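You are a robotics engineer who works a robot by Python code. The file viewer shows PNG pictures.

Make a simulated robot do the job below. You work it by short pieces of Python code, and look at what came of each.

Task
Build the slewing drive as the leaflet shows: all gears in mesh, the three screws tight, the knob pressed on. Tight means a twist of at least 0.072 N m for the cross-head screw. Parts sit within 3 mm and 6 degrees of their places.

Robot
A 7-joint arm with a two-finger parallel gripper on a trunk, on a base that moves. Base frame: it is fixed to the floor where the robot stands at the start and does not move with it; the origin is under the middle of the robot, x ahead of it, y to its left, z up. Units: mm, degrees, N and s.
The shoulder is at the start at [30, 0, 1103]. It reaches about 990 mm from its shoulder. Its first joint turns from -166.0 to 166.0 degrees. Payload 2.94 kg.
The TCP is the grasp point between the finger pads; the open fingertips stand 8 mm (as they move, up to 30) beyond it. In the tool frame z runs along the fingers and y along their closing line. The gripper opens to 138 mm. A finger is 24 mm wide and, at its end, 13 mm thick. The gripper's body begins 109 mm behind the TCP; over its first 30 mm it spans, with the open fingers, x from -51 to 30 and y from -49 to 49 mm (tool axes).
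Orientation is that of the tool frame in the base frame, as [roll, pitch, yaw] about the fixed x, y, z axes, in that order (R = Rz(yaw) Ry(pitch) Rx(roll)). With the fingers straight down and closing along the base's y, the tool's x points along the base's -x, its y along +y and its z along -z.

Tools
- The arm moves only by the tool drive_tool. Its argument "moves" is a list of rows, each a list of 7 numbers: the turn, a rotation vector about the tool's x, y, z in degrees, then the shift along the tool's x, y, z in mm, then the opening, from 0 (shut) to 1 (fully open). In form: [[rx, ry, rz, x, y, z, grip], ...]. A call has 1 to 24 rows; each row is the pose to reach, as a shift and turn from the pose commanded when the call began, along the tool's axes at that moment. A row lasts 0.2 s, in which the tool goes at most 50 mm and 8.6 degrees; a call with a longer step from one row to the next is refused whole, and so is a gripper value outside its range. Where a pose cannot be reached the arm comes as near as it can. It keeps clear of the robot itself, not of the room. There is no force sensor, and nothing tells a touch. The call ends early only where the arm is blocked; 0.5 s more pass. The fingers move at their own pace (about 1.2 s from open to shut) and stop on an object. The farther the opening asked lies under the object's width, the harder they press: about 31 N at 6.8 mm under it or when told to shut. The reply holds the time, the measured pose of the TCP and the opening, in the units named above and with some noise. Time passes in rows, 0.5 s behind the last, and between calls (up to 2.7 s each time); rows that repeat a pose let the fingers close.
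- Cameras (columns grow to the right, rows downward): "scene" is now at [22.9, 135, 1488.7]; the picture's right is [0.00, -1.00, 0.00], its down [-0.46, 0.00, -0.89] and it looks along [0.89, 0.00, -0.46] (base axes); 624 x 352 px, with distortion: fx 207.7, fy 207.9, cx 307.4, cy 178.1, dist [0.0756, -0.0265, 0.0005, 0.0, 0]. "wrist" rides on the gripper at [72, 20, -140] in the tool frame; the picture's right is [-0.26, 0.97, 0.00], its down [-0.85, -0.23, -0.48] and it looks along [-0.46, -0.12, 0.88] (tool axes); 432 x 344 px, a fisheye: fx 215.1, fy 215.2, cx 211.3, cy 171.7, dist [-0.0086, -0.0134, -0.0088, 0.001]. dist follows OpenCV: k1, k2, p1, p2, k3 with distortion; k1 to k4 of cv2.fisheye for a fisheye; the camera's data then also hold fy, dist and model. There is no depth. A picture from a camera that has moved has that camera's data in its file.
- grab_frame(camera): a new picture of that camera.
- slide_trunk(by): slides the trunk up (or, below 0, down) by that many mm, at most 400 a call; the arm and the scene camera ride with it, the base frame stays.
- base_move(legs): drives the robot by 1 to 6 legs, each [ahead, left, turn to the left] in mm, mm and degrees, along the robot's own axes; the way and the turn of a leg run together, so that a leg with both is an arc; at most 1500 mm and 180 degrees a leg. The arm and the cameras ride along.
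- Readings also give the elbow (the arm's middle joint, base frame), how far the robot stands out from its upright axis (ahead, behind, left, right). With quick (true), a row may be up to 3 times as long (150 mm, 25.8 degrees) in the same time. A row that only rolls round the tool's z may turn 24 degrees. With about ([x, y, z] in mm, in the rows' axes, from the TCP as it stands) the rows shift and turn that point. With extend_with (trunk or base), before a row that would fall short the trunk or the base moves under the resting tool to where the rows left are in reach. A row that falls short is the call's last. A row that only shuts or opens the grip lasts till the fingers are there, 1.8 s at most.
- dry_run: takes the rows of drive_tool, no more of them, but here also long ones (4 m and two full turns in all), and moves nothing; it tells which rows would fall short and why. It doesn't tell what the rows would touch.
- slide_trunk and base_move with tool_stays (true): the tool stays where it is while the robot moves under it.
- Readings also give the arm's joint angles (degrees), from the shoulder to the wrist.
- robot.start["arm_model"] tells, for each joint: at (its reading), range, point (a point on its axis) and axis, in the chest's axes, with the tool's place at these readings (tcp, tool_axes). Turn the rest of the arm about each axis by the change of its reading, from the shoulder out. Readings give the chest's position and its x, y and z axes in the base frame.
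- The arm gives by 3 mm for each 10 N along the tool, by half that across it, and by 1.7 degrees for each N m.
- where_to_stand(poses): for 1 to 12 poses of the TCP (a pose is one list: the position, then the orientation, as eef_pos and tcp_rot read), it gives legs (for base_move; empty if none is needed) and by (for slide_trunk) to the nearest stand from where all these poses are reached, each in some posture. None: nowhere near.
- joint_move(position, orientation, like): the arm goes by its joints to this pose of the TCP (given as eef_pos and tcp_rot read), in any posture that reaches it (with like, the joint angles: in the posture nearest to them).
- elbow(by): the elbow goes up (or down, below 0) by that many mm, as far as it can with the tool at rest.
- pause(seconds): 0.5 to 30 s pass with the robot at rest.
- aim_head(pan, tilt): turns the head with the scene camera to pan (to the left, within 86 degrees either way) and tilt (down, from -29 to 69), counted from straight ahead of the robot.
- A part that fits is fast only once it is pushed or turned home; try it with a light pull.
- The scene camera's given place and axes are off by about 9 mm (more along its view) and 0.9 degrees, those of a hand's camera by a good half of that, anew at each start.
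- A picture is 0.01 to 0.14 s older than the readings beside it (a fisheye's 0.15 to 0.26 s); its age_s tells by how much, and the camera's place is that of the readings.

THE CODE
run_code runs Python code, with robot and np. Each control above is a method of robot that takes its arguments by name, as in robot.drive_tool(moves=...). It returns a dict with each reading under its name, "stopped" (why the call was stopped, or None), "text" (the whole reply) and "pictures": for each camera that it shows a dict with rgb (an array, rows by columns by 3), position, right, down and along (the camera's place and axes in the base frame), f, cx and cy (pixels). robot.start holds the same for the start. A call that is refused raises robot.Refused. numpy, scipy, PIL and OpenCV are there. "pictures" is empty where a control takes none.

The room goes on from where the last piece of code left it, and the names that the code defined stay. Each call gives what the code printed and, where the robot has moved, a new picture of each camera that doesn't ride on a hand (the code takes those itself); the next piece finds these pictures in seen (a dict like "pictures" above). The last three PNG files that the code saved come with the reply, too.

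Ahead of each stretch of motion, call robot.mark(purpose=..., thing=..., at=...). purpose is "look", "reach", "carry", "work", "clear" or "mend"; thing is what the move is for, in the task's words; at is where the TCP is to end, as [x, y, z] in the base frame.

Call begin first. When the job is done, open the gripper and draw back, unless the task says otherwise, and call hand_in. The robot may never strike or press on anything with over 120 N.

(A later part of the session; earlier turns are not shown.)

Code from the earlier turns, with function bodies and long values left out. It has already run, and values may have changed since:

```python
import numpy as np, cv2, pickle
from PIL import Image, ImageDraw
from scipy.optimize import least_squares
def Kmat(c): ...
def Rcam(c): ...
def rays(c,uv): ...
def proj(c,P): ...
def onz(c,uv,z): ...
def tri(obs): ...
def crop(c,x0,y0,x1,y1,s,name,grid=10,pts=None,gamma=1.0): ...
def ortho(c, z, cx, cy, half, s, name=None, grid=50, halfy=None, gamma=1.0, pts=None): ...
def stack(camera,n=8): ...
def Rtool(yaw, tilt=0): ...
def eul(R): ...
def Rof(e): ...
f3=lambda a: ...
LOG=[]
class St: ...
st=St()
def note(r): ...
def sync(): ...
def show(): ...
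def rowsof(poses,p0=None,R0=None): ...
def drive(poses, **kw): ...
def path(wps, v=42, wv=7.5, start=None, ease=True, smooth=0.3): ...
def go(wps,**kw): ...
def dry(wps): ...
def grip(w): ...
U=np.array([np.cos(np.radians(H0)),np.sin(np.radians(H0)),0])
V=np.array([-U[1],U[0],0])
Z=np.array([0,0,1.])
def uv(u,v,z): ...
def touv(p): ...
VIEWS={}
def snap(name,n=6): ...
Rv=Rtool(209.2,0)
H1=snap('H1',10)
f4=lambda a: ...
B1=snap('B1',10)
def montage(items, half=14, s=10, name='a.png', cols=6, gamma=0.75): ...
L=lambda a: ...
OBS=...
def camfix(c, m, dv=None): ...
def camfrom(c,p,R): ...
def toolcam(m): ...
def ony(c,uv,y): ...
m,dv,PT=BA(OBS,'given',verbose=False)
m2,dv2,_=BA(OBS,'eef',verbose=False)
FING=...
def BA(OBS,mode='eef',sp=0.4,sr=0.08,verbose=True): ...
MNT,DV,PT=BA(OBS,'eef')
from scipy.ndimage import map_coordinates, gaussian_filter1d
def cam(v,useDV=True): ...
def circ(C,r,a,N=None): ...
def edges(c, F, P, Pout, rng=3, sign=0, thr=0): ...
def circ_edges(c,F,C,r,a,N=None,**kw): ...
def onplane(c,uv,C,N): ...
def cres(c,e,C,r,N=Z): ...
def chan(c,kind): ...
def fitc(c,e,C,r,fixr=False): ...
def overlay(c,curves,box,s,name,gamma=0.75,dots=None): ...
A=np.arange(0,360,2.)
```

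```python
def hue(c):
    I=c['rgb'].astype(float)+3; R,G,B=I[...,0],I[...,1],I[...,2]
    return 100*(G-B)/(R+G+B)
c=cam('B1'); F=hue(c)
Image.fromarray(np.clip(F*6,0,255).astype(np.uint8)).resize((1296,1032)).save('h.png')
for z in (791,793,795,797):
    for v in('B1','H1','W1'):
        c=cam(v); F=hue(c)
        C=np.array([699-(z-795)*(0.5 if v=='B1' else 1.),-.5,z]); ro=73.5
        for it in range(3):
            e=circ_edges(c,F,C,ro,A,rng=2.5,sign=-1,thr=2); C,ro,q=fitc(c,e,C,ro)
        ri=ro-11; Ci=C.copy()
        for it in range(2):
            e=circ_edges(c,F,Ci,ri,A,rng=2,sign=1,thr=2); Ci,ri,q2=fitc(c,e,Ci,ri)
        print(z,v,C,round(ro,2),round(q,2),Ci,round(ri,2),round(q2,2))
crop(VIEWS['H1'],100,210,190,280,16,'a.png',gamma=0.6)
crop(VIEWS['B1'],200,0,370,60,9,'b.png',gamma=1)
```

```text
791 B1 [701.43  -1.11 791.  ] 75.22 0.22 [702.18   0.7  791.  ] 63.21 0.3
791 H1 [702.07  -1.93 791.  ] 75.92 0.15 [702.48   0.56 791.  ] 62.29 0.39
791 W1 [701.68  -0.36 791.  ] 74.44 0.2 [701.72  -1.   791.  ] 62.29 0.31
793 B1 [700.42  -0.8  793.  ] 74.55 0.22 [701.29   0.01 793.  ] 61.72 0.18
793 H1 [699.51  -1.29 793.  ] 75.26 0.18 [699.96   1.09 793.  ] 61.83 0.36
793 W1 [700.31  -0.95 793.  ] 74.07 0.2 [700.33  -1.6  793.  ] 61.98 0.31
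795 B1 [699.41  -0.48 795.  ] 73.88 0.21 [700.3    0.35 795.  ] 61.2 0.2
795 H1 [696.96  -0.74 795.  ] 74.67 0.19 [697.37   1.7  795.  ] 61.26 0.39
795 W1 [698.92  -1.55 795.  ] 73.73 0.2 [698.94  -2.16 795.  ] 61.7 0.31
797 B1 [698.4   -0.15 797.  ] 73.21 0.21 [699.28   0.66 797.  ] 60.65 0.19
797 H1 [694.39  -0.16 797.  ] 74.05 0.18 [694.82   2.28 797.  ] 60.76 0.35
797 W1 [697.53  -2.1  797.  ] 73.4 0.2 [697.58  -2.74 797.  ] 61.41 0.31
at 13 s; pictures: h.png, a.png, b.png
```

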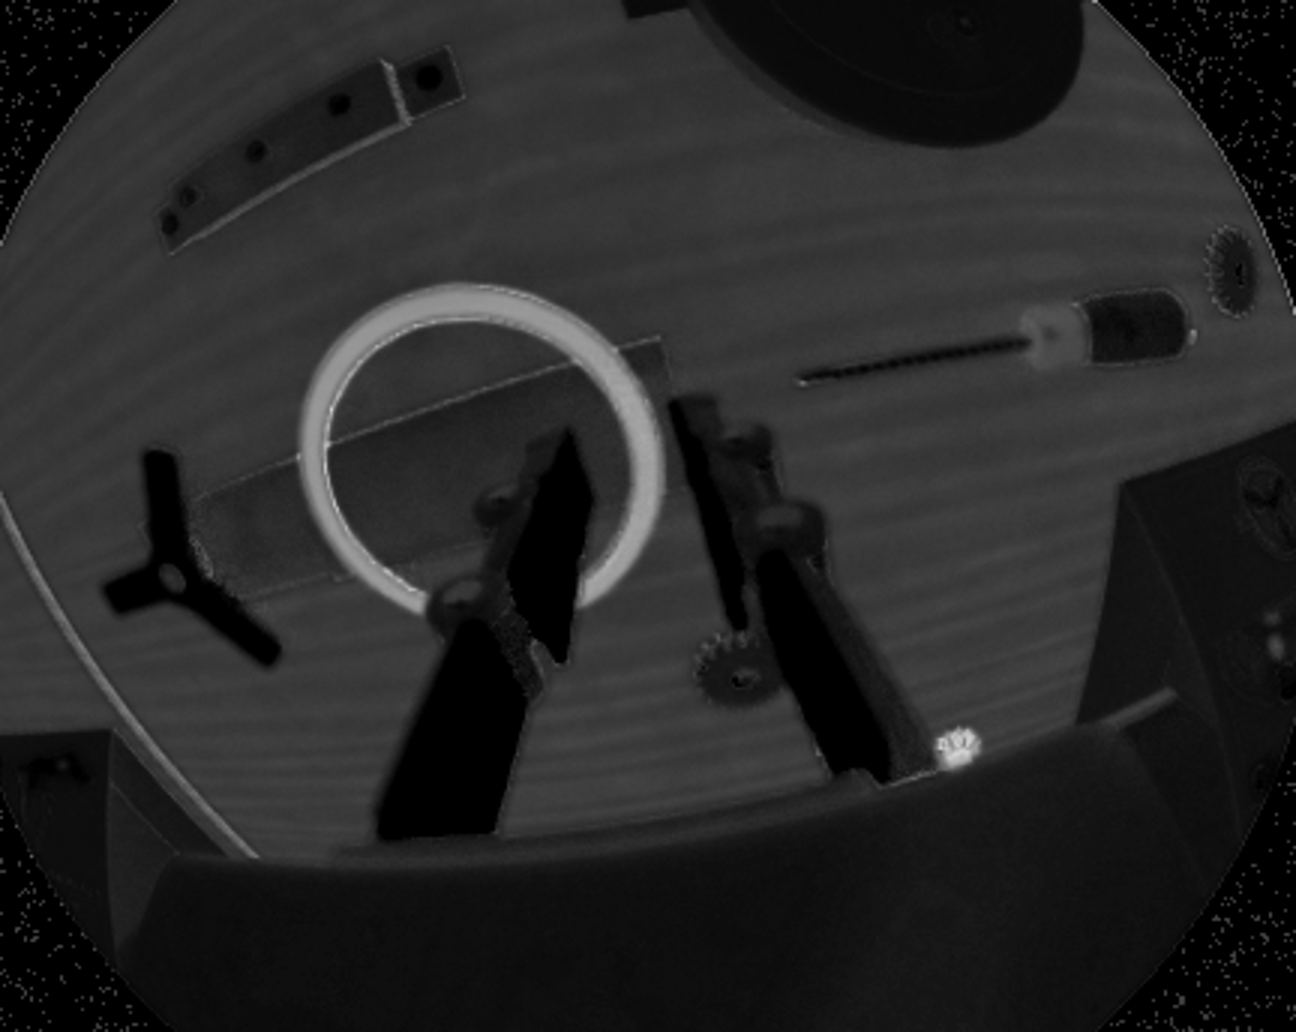

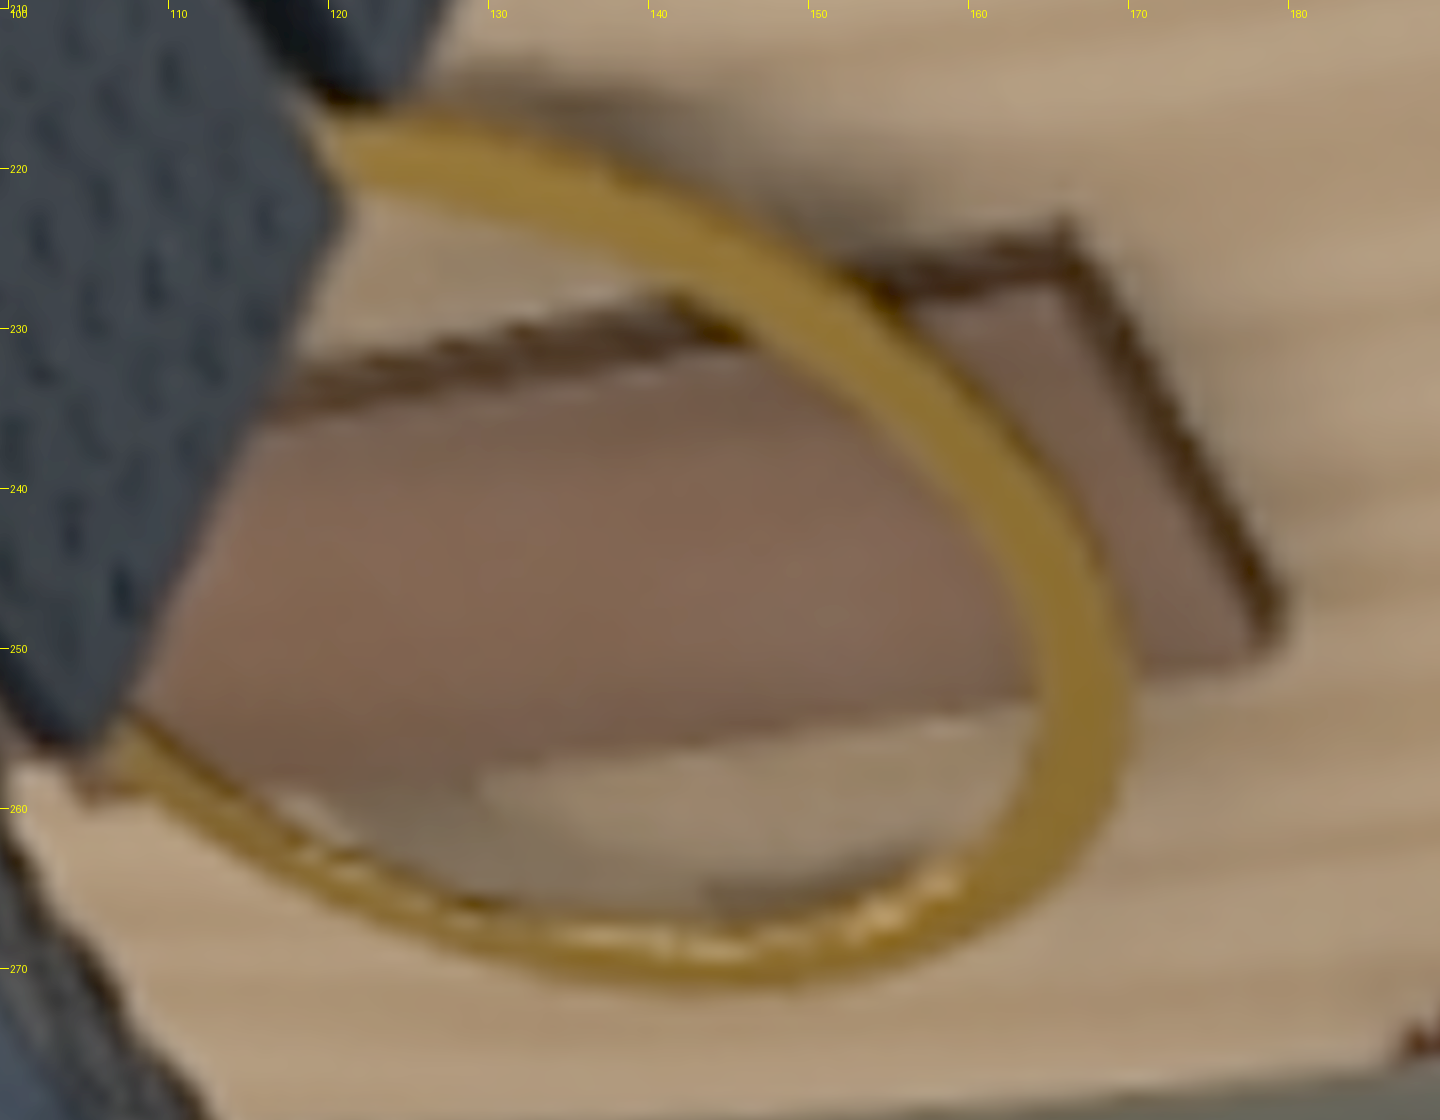

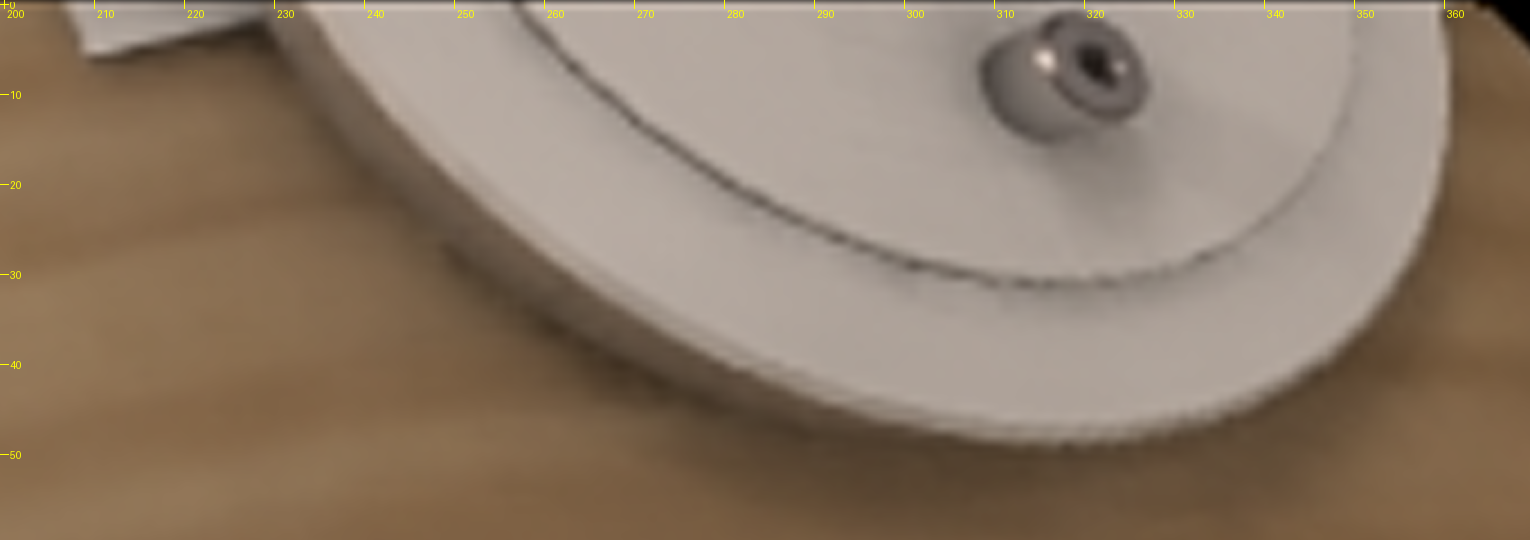

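```python
cH,cB,cW=cam('H1'),cam('B1'),cam('W1')
print(tri([(cH,(165.8,228.3)),(cB,(219.6,113.3))]))
print(tri([(cH,(104.5,259.7)),(cB,(111,193.5))]))
# far top edge of the rest, as a line in both views
for z in (788,790,792,794):
    a=onz(cH,[(130,257.6),(145,255.8),(160,254.0),(175,251.8)],z); b=onz(cB,[(125,189.0),(150,183.2),(200,169.9),(225,163.6)],z)
    print(z,(a@U).round(1),(b@U).round(1))
def ridge(c,F,C,r,a,rng=2.5,thr=0.5):
    P=circ(C,r,a); p=proj(c,P); t=np.gradient(p,axis=0); n=np.stack([t[:,1],-t[:,0]],1); n/=np.linalg.norm(n,axis=1)[:,None]
    s=np.arange(-rng-1,rng+1.01,0.1); q=p[:,None,:]+s[None,:,None]*n[:,None,:]
    v=map_coordinates(F,[q[...,1],q[...,0]],order=3,mode='nearest'); g=gaussian_filter1d(v,5,axis=1,order=2)*100
    g[:,:10]=-1e9; g[:,-10:]=-1e9; i=g.argmax(1); ok=(i>10)&(i<len(s)-11)&(g.max(1)>thr)&(p[:,1]>2)
    return (p+s[i][:,None]*n)[ok]
for z in (803,805,807):
    for v in ('B1','H1','W1'):
        c=cam(v); F=chan(c,'gray'); C=np.array([458,101.2,z]); r_=62
        for it in range(2):
            e=ridge(c,F,C,r_,A,thr=3); C,r_,q=fitc(c,e,C,r_)
        print(z,v,len(e),C,round(r_,2),round(q,2))
# ring as a solid: silhouettes belong to the top or the bottom edge
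E={}
for v in('B1','H1','W1'):
    c=cam(v); F=hue(c); C=np.array([700.7,-0.8,792.])
    E[v]=(c,circ_edges(c,F,C,74.5,A,rng=2.5,sign=-1,thr=2),circ_edges(c,F,C,62.2,A,rng=2.5,sign=1,thr=2))
def rres(x):
    out=[]
    for v,(c,eo,ei) in E.items():
        Ct=np.r_[x[:2],x[2]]; Cb=np.r_[x[:2],x[3]]
        for e,r_,f in((eo,x[4],np.minimum),(ei,x[5],np.maximum)):
            d=[np.linalg.norm(onz(c,e,C[2])-C,axis=1)-r_ for C in(Ct,Cb)]
            sc=215/np.linalg.norm(c['position']-Ct)
            out.append((f(d[0],d[1])+x[6]/sc*(-1 if f is np.minimum else 1))*sc)
    return np.concatenate(out)
S=least_squares(rres,[700.7,-.8,793.5,790.5,74,62.5,0],loss='cauchy',f_scale=0.3); print(S.x)
```

```text
(array([633.54,  58.11, 791.26]), [array([-0.27, -0.12]), array([0.4 , 0.19])])
(array([769.46, -59.61, 789.97]), [array([0.06, 0.01]), array([-0.09, -0.02])])
788 [644.2 643.4 643.4 643. ] [642.3 643.  642.  641.9]
790 [642.  641.2 641.2 640.8] [641.3 642.  641.  640.9]
792 [639.8 639.  639.  638.7] [640.3 641.  640.1 640. ]
794 [637.6 636.9 636.9 636.5] [639.3 640.1 639.1 639. ]
803 B1 67 [455.44 102.26 803.  ] 64.04 0.11
803 H1 126 [459.17 102.38 803.  ] 63.41 0.21
803 W1 159 [459.04 103.73 803.  ] 63.45 0.28
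805 B1 67 [456.62 101.61 805.  ] 63.5 0.1
805 H1 128 [458.59 102.08 805.  ] 62.88 0.21
805 W1 158 [458.76 102.6  805.  ] 63.12 0.27
807 B1 67 [457.87 100.97 807.  ] 62.89 0.1
807 H1 127 [457.99 101.81 807.  ] 62.33 0.21
807 W1 158 [458.56 101.55 807.  ] 62.85 0.26
[701.57  -0.75 792.02 790.89  76.2   61.05  -0.79]
at 13 s; pictures: none, as the robot has not moved
```

```python
sync()
RC=np.array([700.9,-0.7,792.2])
g=RC+68.5*V; g[2]=818.8
robot.mark(purpose='reach',thing='brass ring',at=g.tolist())
go([(g+[0,0,18],Rv,grip(22)),(g,Rv,grip(20))],v=20)
B2=snap('B2',8)
c=cam('B2')
overlay(c,[circ(RC+[0,0,1.5],74,A),circ(RC+[0,0,1.5],63,A)],(40,50,290,250),6,'a.png')
crop(B2,170,120,245,190,16,'b.png',grid=5,gamma=0.6)
```

```text
NOTE None ["joints allow a turn about the tool's z of: [230.0, -200.0]"]
t 14.4 pos [668.9  60.  822.2] rot [-179.6, 0.3, -151.0] w 21.2 q [25.2, 44.9, 13.1, 95.6, -14.5, 41.0, -4.7] | cmd-meas [-1.42 -0.9  -3.4 ] [0.2  0.46 0.2 ] stopped None
at 14 s; pictures: scene, a.png, b.png
```

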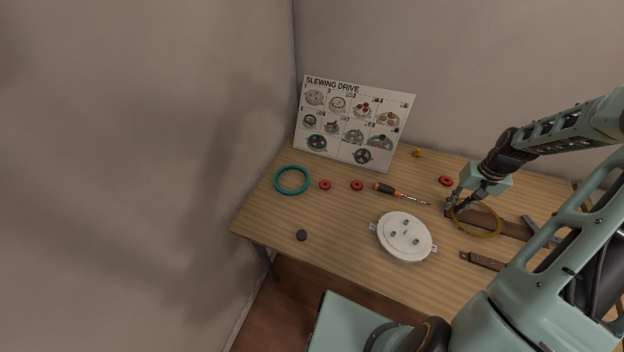

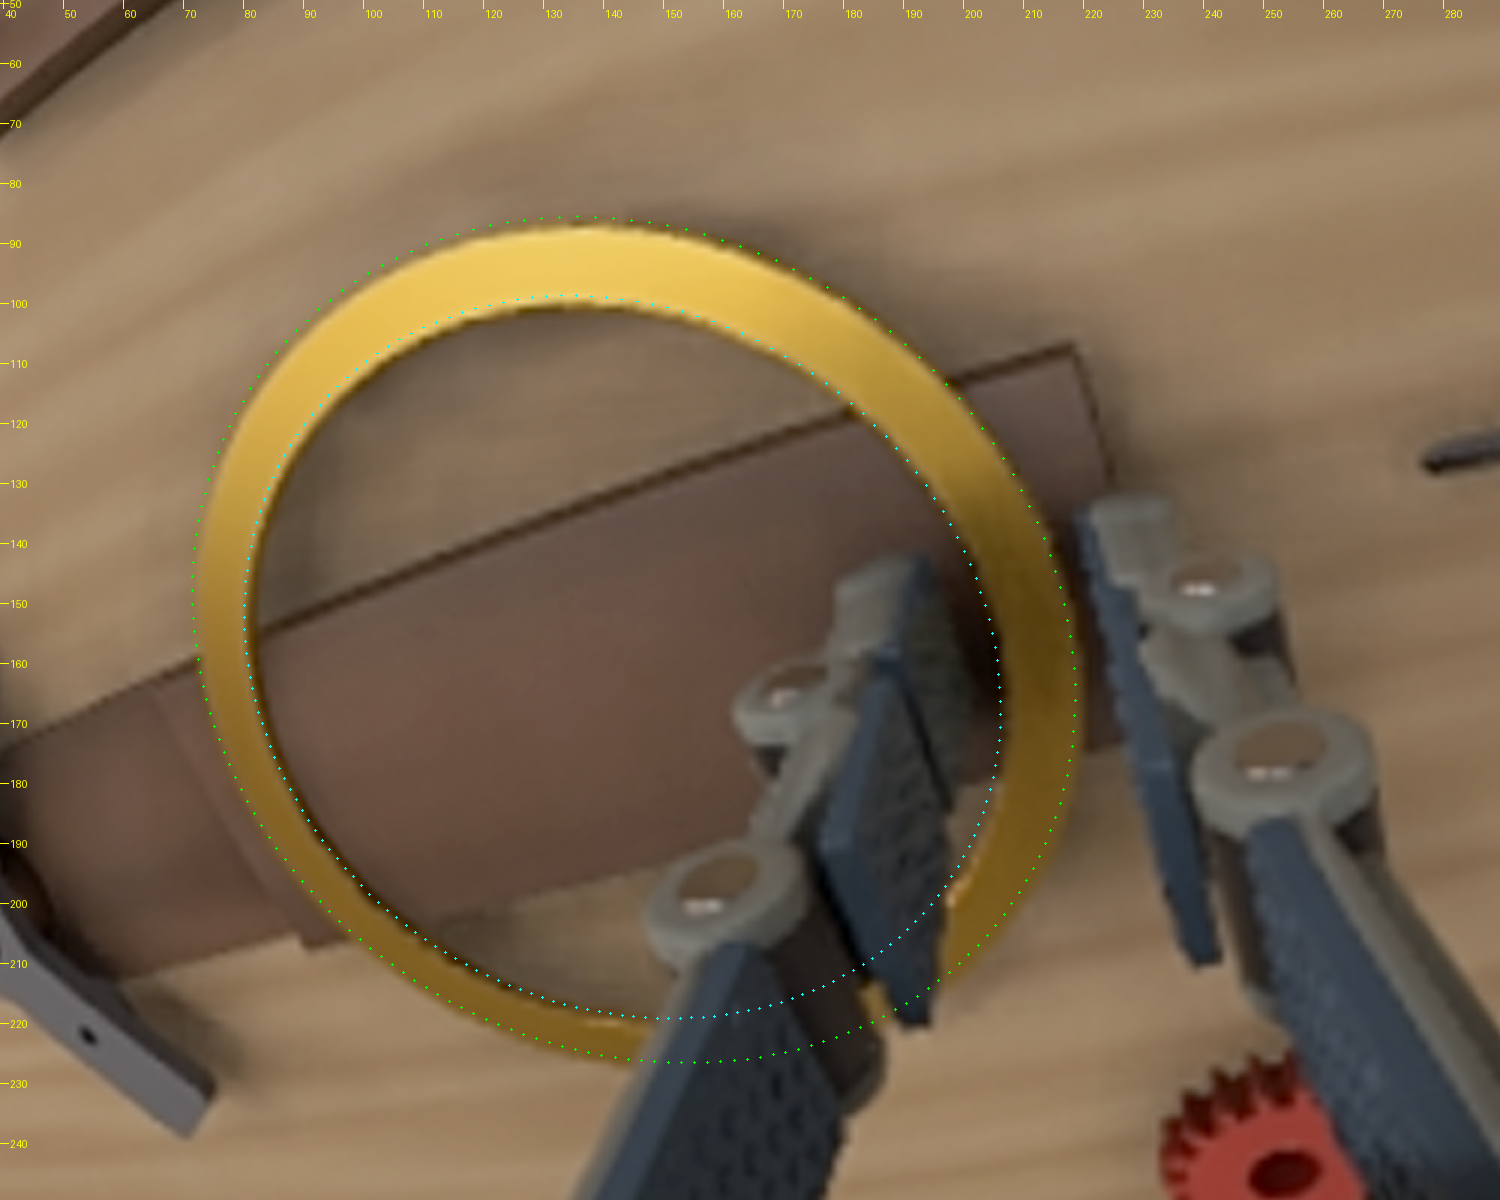

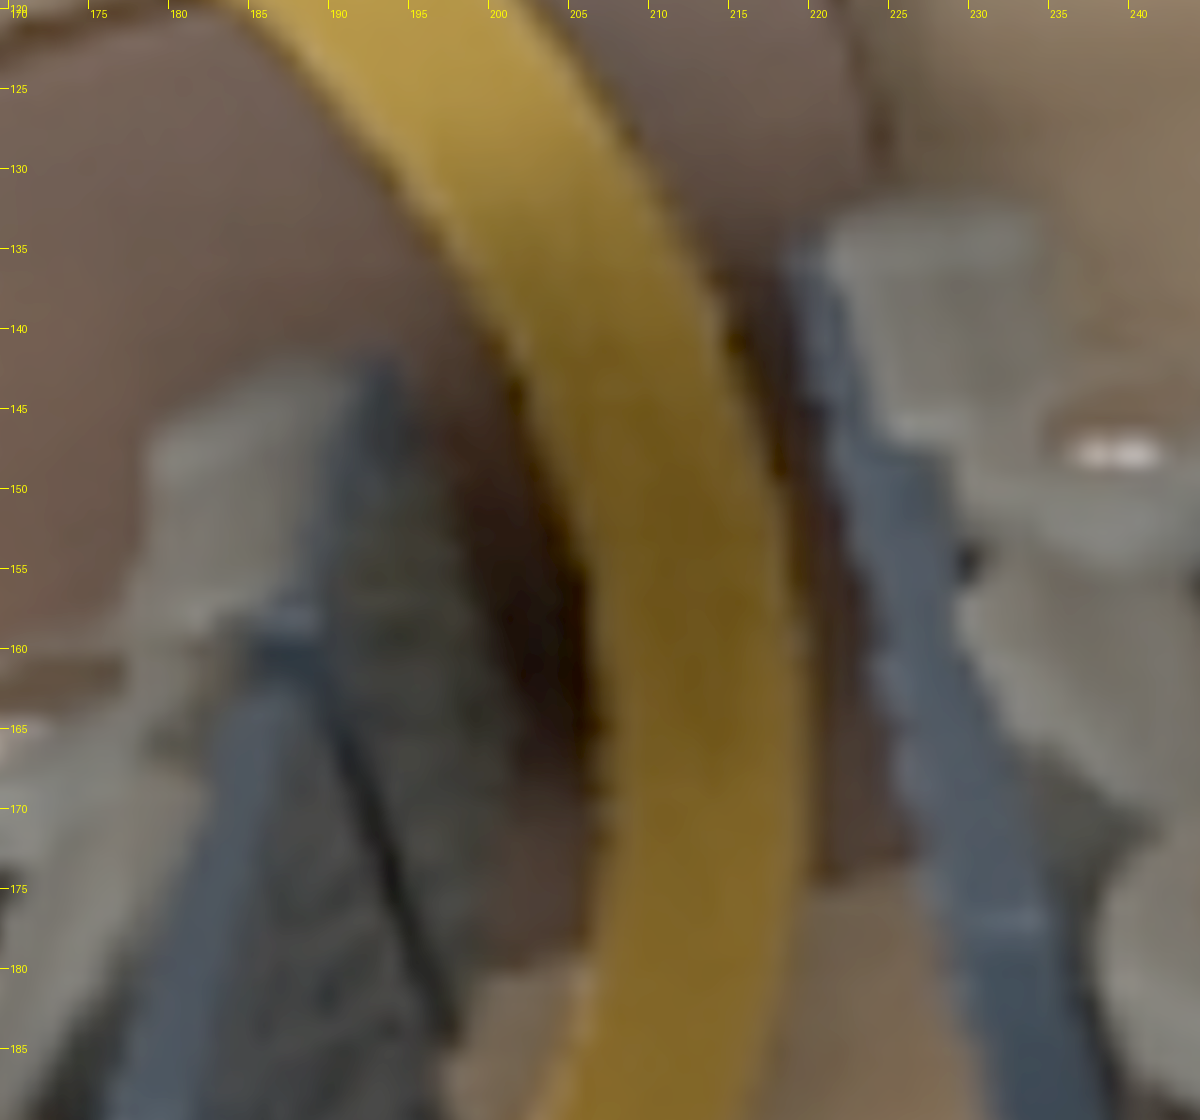

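```python
print(B2['R'].T@(B2['position']-B2['p']))
p=st.cp+[0,0,2.8]
drive([(p,Rv,grip(20)),(p,Rv,0)])
B3=snap('B3',6)
robot.mark(purpose='carry',thing='brass ring',at=[425,161,840])
go([(p+[0,0,30],Rv,0)],v=14)
B4=snap('B4',8)
def tcam(c):
    o=toolcam(MNT); o['rgb']=c['rgb']; return o
def fitring(c,F,C,N,ro,ri,rng=2,A=A,signs=(-1,1),thr=2,fixr=True,it=3):
    C=np.array(C,float); N=np.array(N,float)
    for k in range(it):
        eo=circ_edges(c,F,C,ro,A,N,rng=rng if k==0 else 1.5,sign=signs[0],thr=thr); ei=circ_edges(c,F,C,ri,A,N,rng=rng if k==0 else 1.5,sign=signs[1],thr=thr)
        def res(x):
            n=np.r_[x[3:5],N[2]]
            return np.r_[cres(c,eo,x[:3],ro+x[5],n),cres(c,ei,x[:3],ri-x[5],n)]
        S=least_squares(res,np.r_[C,N[:2],0],loss='cauchy',f_scale=0.3); C=S.x[:3]; N=np.r_[S.x[3:5],N[2]]
    return C,N/np.linalg.norm(N),S.x[5],np.median(np.abs(S.fun))
for v in('B3','B4'):
    c=tcam(VIEWS[v]); C,N,b,q=fitring(c,chan(c,'R'),[0,-68.5,28.5],[0,0,1],74,63,rng=3); print(v,C,np.degrees(N[:2]),b,q)
overlay(c,[circ(C,74,A,N),circ(C,63,A,N)],(40,50,290,250),6,'a.png')
```

```text
[  73.17   21.25 -138.34]
NOTE None ["joints allow a turn about the tool's z of: [230.0, -200.0]"]
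t 15.7 pos [668.4  60.2 822.4] rot [-179.6, 0.3, -151.0] w 0.0 q [25.2, 44.7, 13.1, 95.9, -14.4, 40.8, -4.7] | cmd-meas [-0.92 -1.1  -0.8 ] [0.2  0.46 0.2 ] stopped None
NOTE None ["joints allow a turn about the tool's z of: [230.0, -200.0]"]
t 17.0 pos [667.3  60.4 850.9] rot [-179.7, 0.3, -151.0] w 0.0 q [25.7, 41.5, 13.9, 96.0, -13.5, 43.9, -5.4] | cmd-meas [ 0.18 -1.3   0.7 ] [0.12 0.41 0.2 ] stopped None
B3 [ -0.7  -68.71  29.35] [ 0.47 -0.36] -0.2020820041902242 0.11977026782753478
B4 [  0.96 -68.84  27.53] [-2.33  1.25] -0.6345300565088052 0.47382058827327783
at 17 s; pictures: scene, a.png
```

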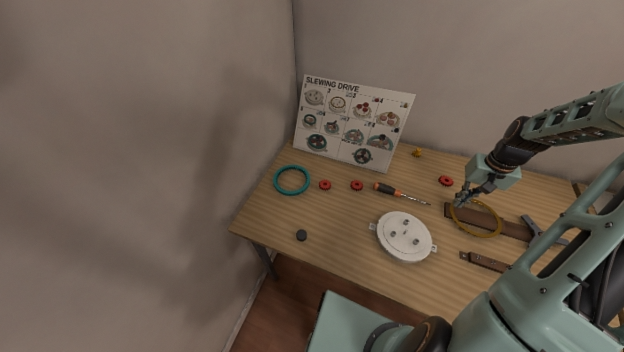

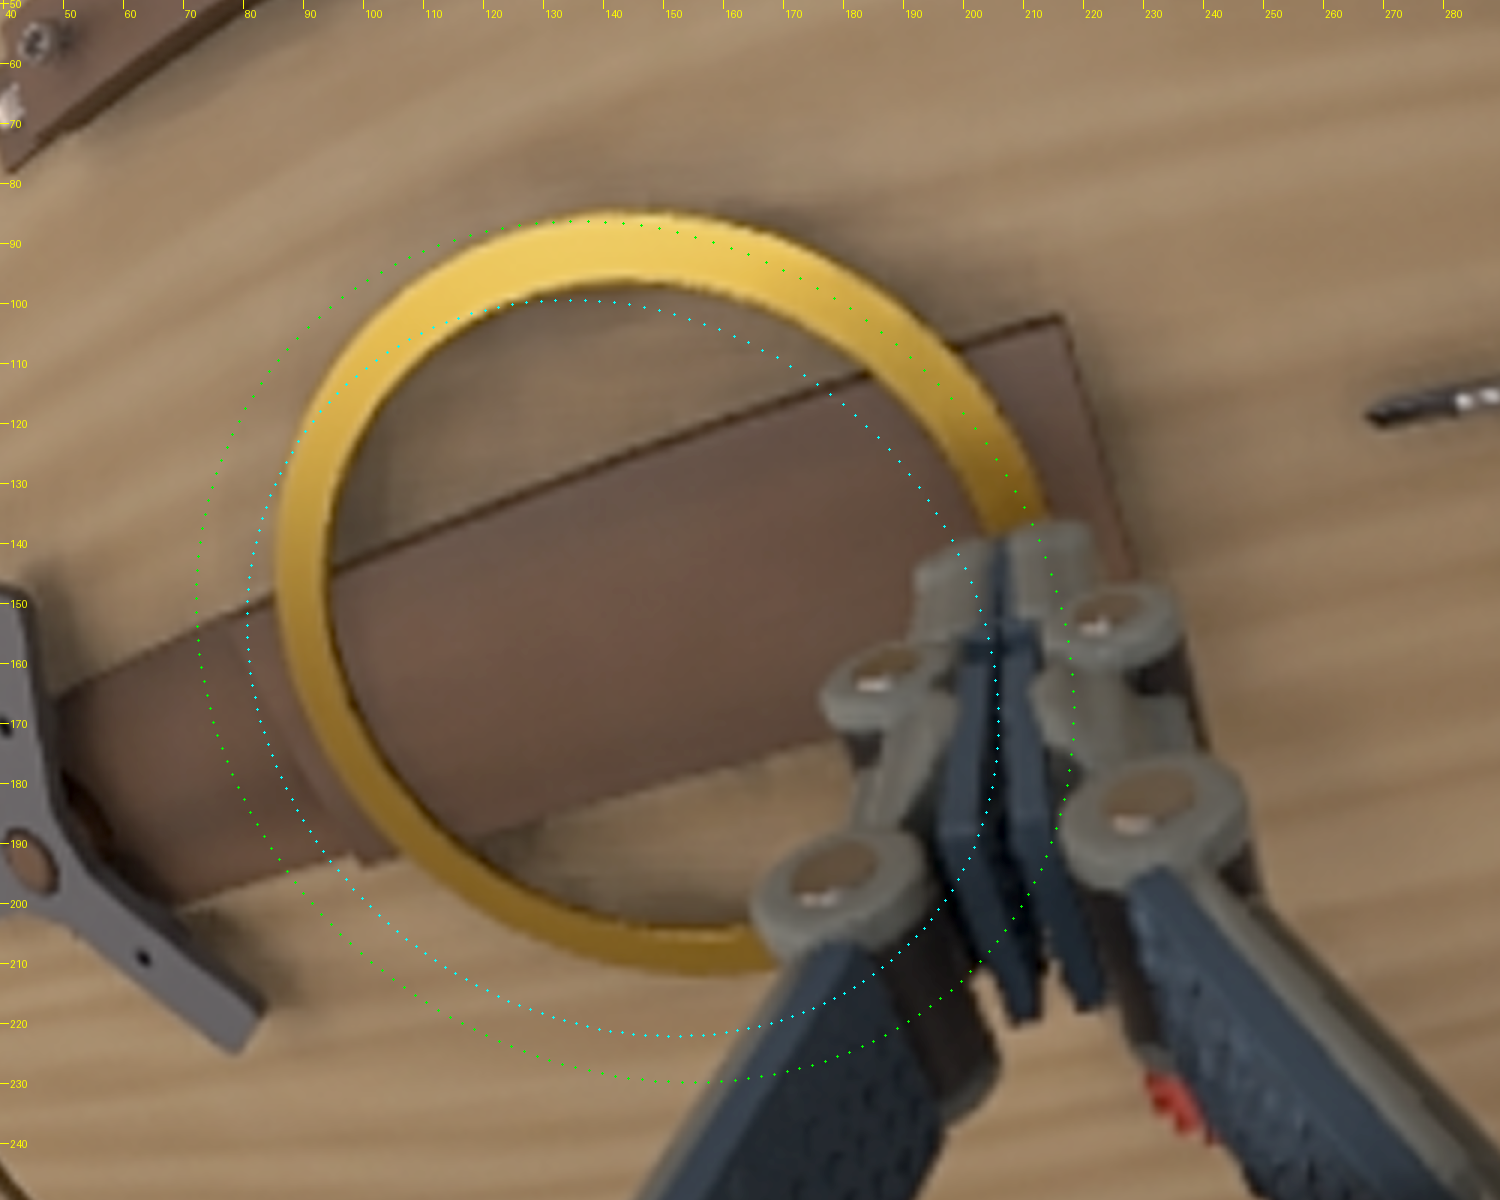

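```python
for ch,r_ in LOG: print(r_['t'],ch[-1][0],r_['eef_pos'],r_['tcp_rot'],r_['grip_width'],r_['chest position'],r_['chest axes'],r_['trunk travel left (down, up)'],r_['robot x, y, heading'])
for v in('B1','B2','B3','B4'):
    c=cam(v,False); C,N,b,q=fitring(c,chan(c,'R'),[700.9,-.7,793.5],[0,0,1],74,63,rng=3); print(v,C,np.degrees(N[:2]),round(b,2),round(q,2),'given cam',VIEWS[v]['position'],'eef cam',camfrom(VIEWS[v],VIEWS[v]['p'],VIEWS[v]['R'])['position'])
crop(B3,170,120,245,190,16,'a.png',grid=5,gamma=0.6)
crop(B2,65,130,125,215,16,'b.png',grid=5,gamma=0.6)
import matplotlib; matplotlib.use('Agg'); import matplotlib.pyplot as plt
fig,ax=plt.subplots(2,3,figsize=(15,9)); c=cam('B2',False); C,N,b,q=fitring(c,chan(c,'R'),[700.9,-.7,793.5],[0,0,1],74,63,rng=3)
for a_,ang in zip(ax.ravel(),(-61,-40,-10,-100,119,180)):
    rr=np.arange(54,82,.1); pr=[]
    for da in np.arange(-6,6.1,.5):
        P=np.array([circ(C,r_,[ang+da],N)[0] for r_ in rr]); u=proj(c,P); pr.append([map_coordinates(c['rgb'][...,k].astype(float),[u[:,1],u[:,0]],order=3) for k in range(3)])
    pr=np.mean(pr,0)
    for k in range(3): a_.plot(rr,pr[k],'rgb'[k])
    d=circ(C,63,[ang],N)[0]-c['position']; e=circ([0,0,0],1,[ang])[0]; a_.set_title('%d tan=%.2f'%(ang,(d@e)/-d[2])); a_.grid()
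plt.savefig('c.png')
```

```text
8.2 [542.75 463.71 985.  ] [542.7, 462.7, 985.0] [-179.9, 40.7, -155.7] 138.2 [127.8, -76.6, 1102.9] [[0.8739, 0.4861, 0.0], [-0.4861, 0.8739, 0.0001], [0.0, 0.0, 1.0]] [-324.0, 130.0] [126.6, -72.1, 29.2]
11.1 [458.  88. 895.] [456.9, 87.0, 894.5] [179.8, -0.1, -150.7] 138.2 [127.8, -76.5, 1102.9] [[0.8739, 0.4861, 0.0], [-0.4861, 0.8739, -0.0001], [0.0, 0.0001, 1.0]] [-324.0, 130.0] [126.6, -72.1, 29.2]
13.1 [655.  54. 875.] [654.9, 52.5, 875.7] [179.9, -0.4, -150.6] 28.4 [127.7, -76.5, 1102.8] [[0.8739, 0.4861, 0.0001], [-0.4861, 0.8739, 0.0], [-0.0001, 0.0, 1.0]] [-324.0, 130.0] [126.6, -72.1, 29.2]
14.4 [667.48  59.1  818.8 ] [668.9, 60.0, 822.2] [-179.6, 0.3, -151.0] 21.2 [127.1, -76.6, 1102.9] [[0.8739, 0.4861, 0.0007], [-0.4861, 0.8739, -0.0003], [-0.0008, -0.0001, 1.0]] [-324.0, 130.0] [126.6, -72.1, 29.2]
15.7 [667.48  59.1  821.6 ] [668.4, 60.2, 822.4] [-179.6, 0.3, -151.0] 0.0 [127.8, -76.6, 1102.8] [[0.8739, 0.4861, 0.0], [-0.4861, 0.8739, 0.0], [0.0, 0.0, 1.0]] [-324.0, 130.0] [126.6, -72.1, 29.2]
17.0 [667.48  59.1  851.6 ] [667.3, 60.4, 850.9] [-179.7, 0.3, -151.0] 0.0 [127.8, -76.5, 1102.8] [[0.8739, 0.4861, 0.0], [-0.4861, 0.8739, 0.0], [0.0, 0.0, 1.0]] [-324.0, 130.0] [126.6, -72.1, 29.2]
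B1 [701.71  -0.15 792.65] [-0.03  1.35] -0.17 0.14 given cam [ 582.1   36.6 1014.7] eef cam [ 583.33   34.85 1016.23]
B2 [702.01   0.51 793.78] [-0.2   0.77] -0.18 0.11 given cam [593.5  43.6 960. ] eef cam [595.12  43.09 961.68]
B3 [702.61   0.22 793.24] [-0.37  0.83] -0.21 0.11 given cam [593.7  42.7 959.6] eef cam [594.62  43.29 961.88]
B4 [702.08   0.21 792.71] [-0.23  0.9 ] -0.21 0.11 given cam [592.5  44.  989.1] eef cam [593.64  43.27 990.41]
Traceback (most recent call last):
  File "code24", line 6, in <module>
    import matplotlib; matplotlib.use('Agg'); import matplotlib.pyplot as plt
    ^^^^^^^^^^^^^^^^^
ModuleNotFoundError: No module named 'matplotlib'
at 17 s; pictures: a.png, b.png
```

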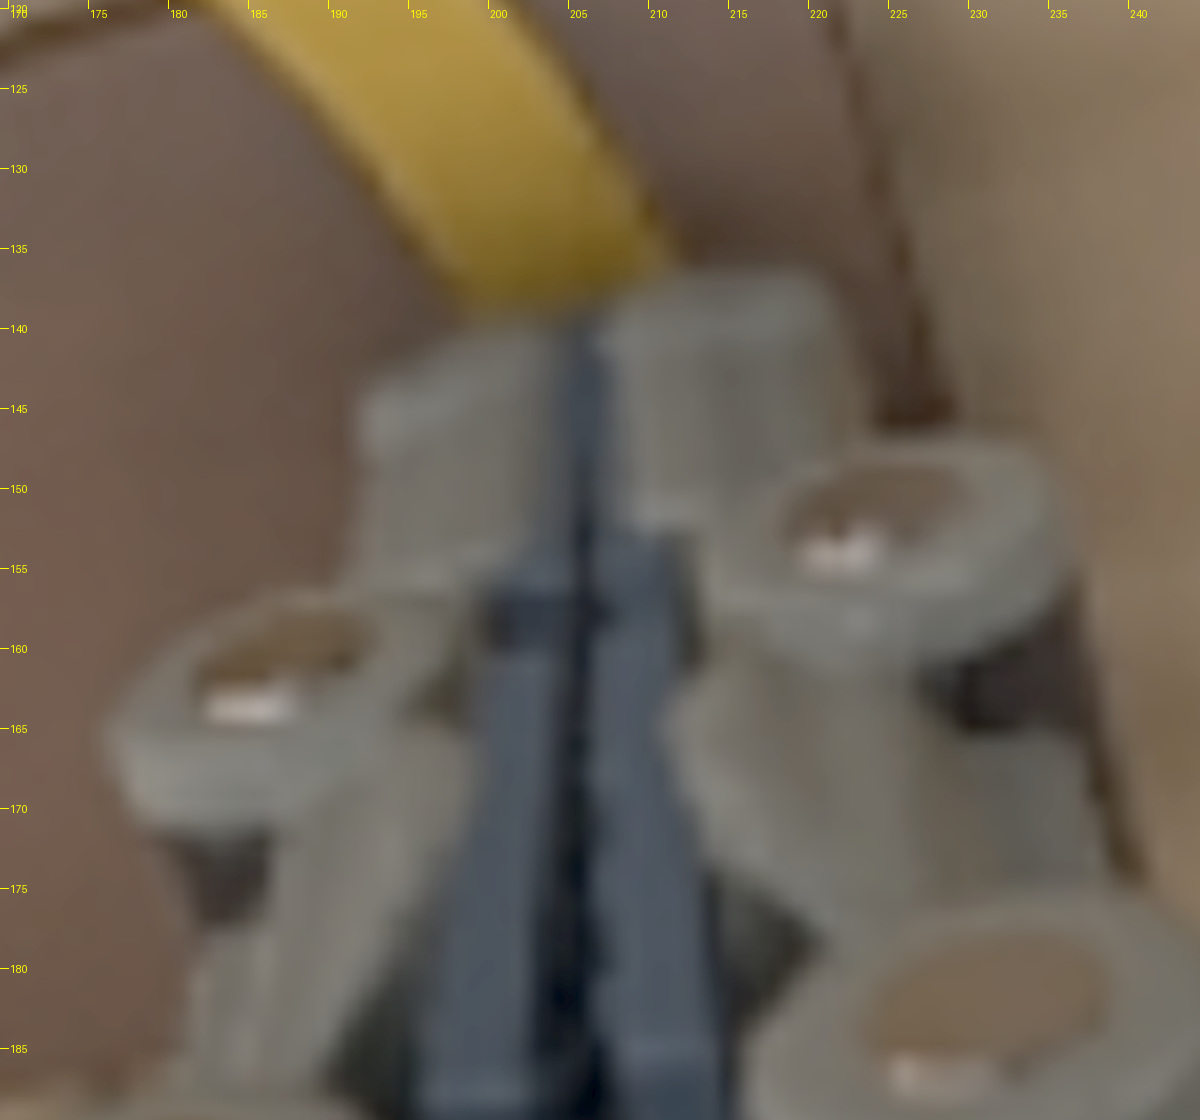

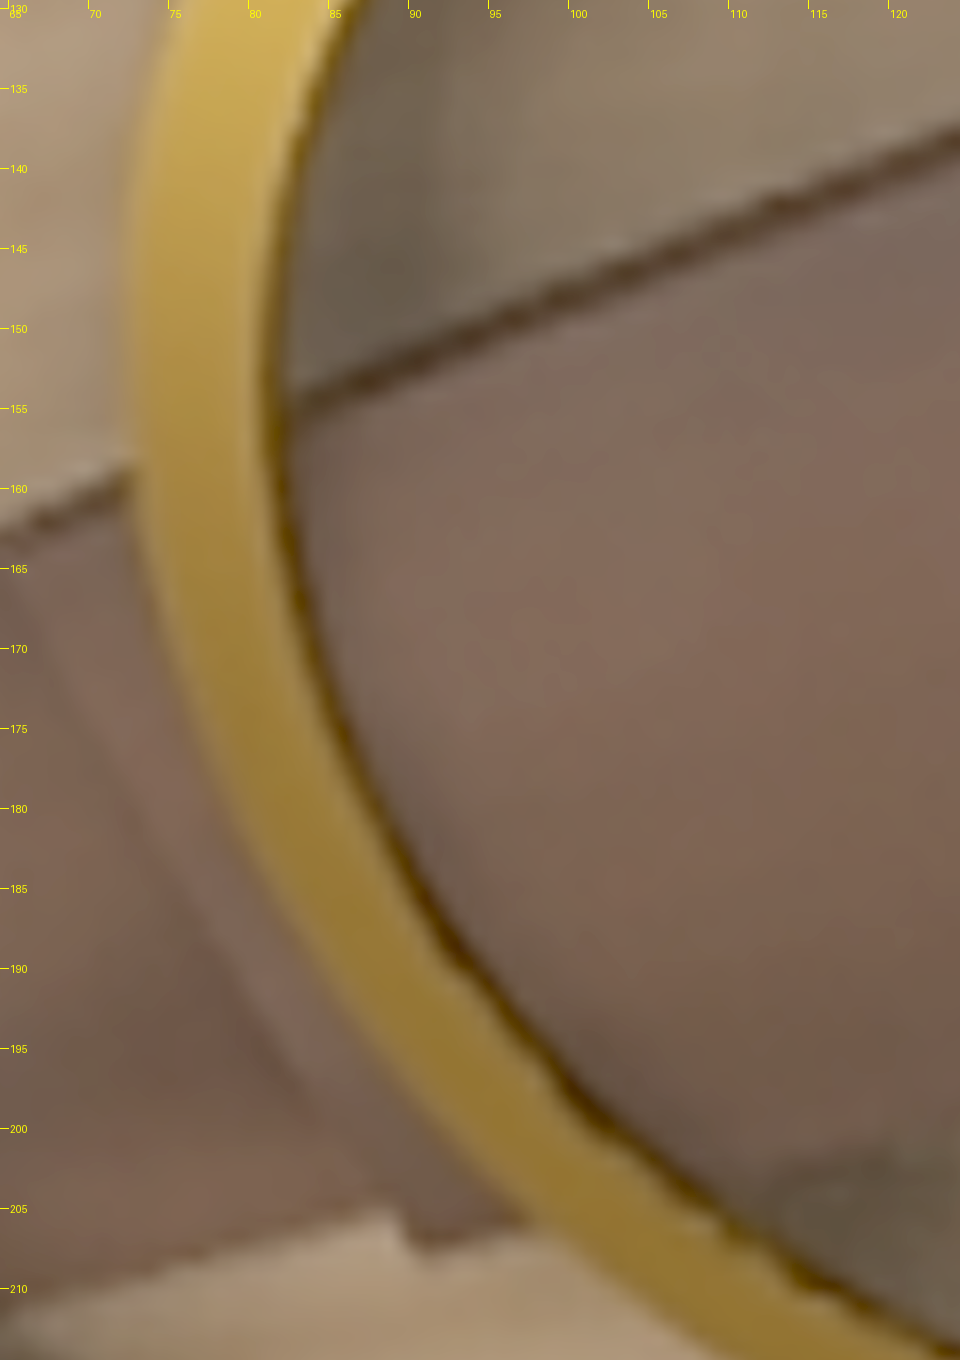

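```python
def disc(c,u,v,R=9):
    I=c['rgb'].astype(float); F=(I[...,0]-I[...,2])/(I.sum(2)+10)*100
    yy,xx=np.mgrid[0:344,0:432]
    return F
items=[]
KN={'H1':[(68,235),(372.5,166.5),(93,198),(333,137)],'B1':[(152,198),(259,172.5),(166,164.5),(245.5,144.5)],'B2':[(158.5,196),(252,174),(169,163),(239.5,145.5)],'B4':[(178,194),(230.5,183),(187,160.5),(224,151)]}
for v,l in KN.items():
    for u in l: items.append((v,VIEWS[v],u))
montage(items,half=14,s=13,cols=4,name='a.png',gamma=0.7)
```

```text
at 17 s; pictures: a.png
```

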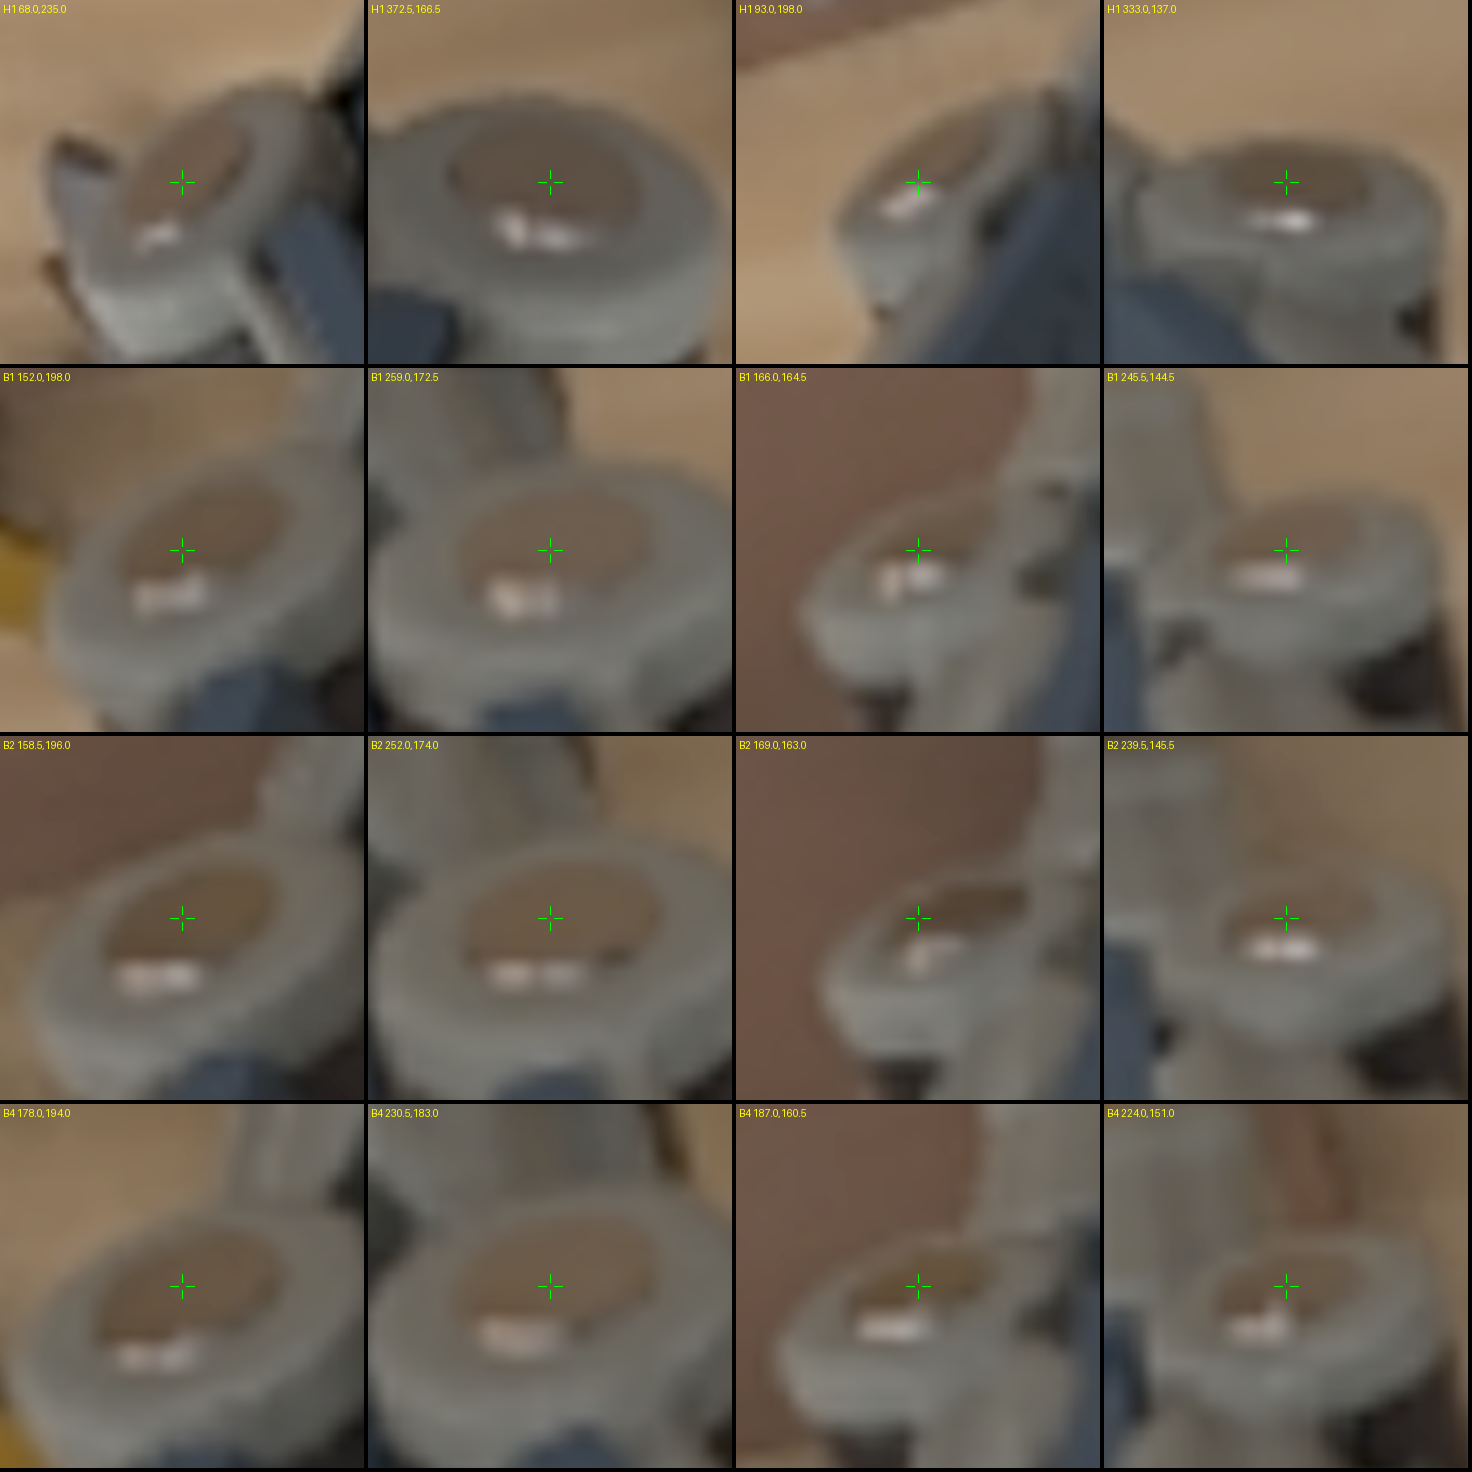

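```python
KN={138.2:[(68.15,234.85),(372.05,166.65),(94.5,196.7),(333.5,137)],28.4:[(154.0,197.2),(259.5,172.1),(167.7,163.7),(245.7,143.9)],21.2:[(159.3,196.2),(253.1,173.9),(171.7,162.8),(240.6,145.0)],0:[(178.5,194.5),(230.9,182.4),(187.3,160.7),(224.4,151.2)]}
tc=toolcam(MNT)
def onx(c,uv,x):
    d=rays(c,uv); return c['position']+d*((x-c['position'][0])/d[:,0])[:,None]
for xk in (14,15,16,17,18):
    print(xk)
    for w_,l in KN.items():
        P=onx(tc,l,xk); print('  ',w_,'k1 mid',(P[0]+P[1])[1:]/2,'halfgap-w/2',round((P[1,1]-P[0,1]-w_)/2,2),'dz',round(P[1,2]-P[0,2],2),' k2 mid',(P[2]+P[3])[1:]/2,round((P[3,1]-P[2,1]-w_)/2,2),round(P[3,2]-P[2,2],2))
```

```text
14
   138.2 k1 mid [  0.33 -71.16] halfgap-w/2 11.09 dz -0.65  k2 mid [  0.67 -32.66] 10.29 -0.22
   28.4 k1 mid [  0.88 -50.65] halfgap-w/2 13.52 dz -0.17  k2 mid [  0.84 -12.01] 12.6 -0.7
   21.2 k1 mid [  0.83 -50.86] halfgap-w/2 13.9 dz -0.14  k2 mid [  0.66 -12.03] 13.02 -0.12
   0 k1 mid [  0.7  -53.51] halfgap-w/2 13.25 dz -0.27  k2 mid [  0.88 -15.4 ] 12.36 -0.13
15
   138.2 k1 mid [  0.66 -72.46] halfgap-w/2 9.6 dz -0.63  k2 mid [  1.   -34.66] 8.82 -0.22
   28.4 k1 mid [  1.2  -52.33] halfgap-w/2 13.0 dz -0.17  k2 mid [  1.17 -14.4 ] 12.1 -0.68
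   21.2 k1 mid [  1.15 -52.52] halfgap-w/2 13.44 dz -0.14  k2 mid [  0.99 -14.42] 12.58 -0.12
   0 k1 mid [  1.03 -55.13] halfgap-w/2 13.01 dz -0.27  k2 mid [  1.2  -17.73] 12.13 -0.13
16
   138.2 k1 mid [  1.   -73.75] halfgap-w/2 8.11 dz -0.62  k2 mid [  1.33 -36.67] 7.34 -0.21
   28.4 k1 mid [  1.53 -54.  ] halfgap-w/2 12.49 dz -0.16  k2 mid [  1.5  -16.79] 11.6 -0.67
   21.2 k1 mid [  1.48 -54.19] halfgap-w/2 12.99 dz -0.14  k2 mid [  1.32 -16.81] 12.14 -0.11
   0 k1 mid [  1.36 -56.75] halfgap-w/2 12.76 dz -0.26  k2 mid [  1.53 -20.06] 11.9 -0.13
17
   138.2 k1 mid [  1.33 -75.04] halfgap-w/2 6.62 dz -0.61  k2 mid [  1.66 -38.68] 5.87 -0.21
   28.4 k1 mid [  1.86 -55.67] halfgap-w/2 11.97 dz -0.16  k2 mid [  1.82 -19.18] 11.11 -0.66
   21.2 k1 mid [  1.81 -55.86] halfgap-w/2 12.53 dz -0.13  k2 mid [  1.65 -19.2 ] 11.7 -0.11
   0 k1 mid [  1.69 -58.37] halfgap-w/2 12.52 dz -0.26  k2 mid [  1.85 -22.39] 11.67 -0.13
18
   138.2 k1 mid [  1.67 -76.33] halfgap-w/2 5.13 dz -0.6  k2 mid [  1.99 -40.69] 4.39 -0.2
   28.4 k1 mid [  2.18 -57.34] halfgap-w/2 11.46 dz -0.16  k2 mid [  2.15 -21.57] 10.61 -0.64
   21.2 k1 mid [  2.13 -57.53] halfgap-w/2 12.08 dz -0.13  k2 mid [  1.98 -21.59] 11.26 -0.11
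   0 k1 mid [  2.02 -59.99] halfgap-w/2 12.27 dz -0.25  k2 mid [  2.18 -24.71] 11.44 -0.12
at 17 s; pictures: none, as the robot has not moved
```

```python
def tipz(w): return 30-(59-np.sqrt(59**2-(w/2-22.7)**2))
print([round(tipz(w),1) for w in (0,5,11,21,28,45,60,80,138.2)])
Rb=Rtool(119.2,0); RC=np.array([702,0.2,794.]); g=RC-68.5*U; g[2]=850
robot.mark(purpose='mend',thing='brass ring',at=[g[0],g[1],817.5])
go([(g,Rb,grip(26))],wv=8)
B5=snap('B5',8)
c=cam('B5'); C,N,b,q=fitring(c,chan(c,'R'),[702,0,793.2],[0,0,1],74,63,rng=4); print(C,np.degrees(N[:2]),b,q)
overlay(c,[circ(C,74,A,N),circ(C,63,A,N)],(0,0,432,344),4,'a.png')
```

```text
[np.float64(25.5), np.float64(26.4), np.float64(27.4), np.float64(28.7), np.float64(29.4), np.float64(30.0), np.float64(29.5), np.float64(27.4), np.float64(7.4)]
NOTE None ["joints allow a turn about the tool's z of: [150.0, -280.0]"]
t 20.2 pos [641.8 -30.4 849.7] rot [179.6, 0.2, 119.0] w 25.4 q [19.6, 36.6, -7.5, 104.9, 7.1, 38.6, 58.8] | cmd-meas [ 0.4  -2.82  0.3 ] [-0.02  0.45  0.2 ] stopped None
[700.74   0.29 793.18] [0.19 1.28] -0.26613444775704664 0.1909142511523933
at 20 s; pictures: scene, a.png
```

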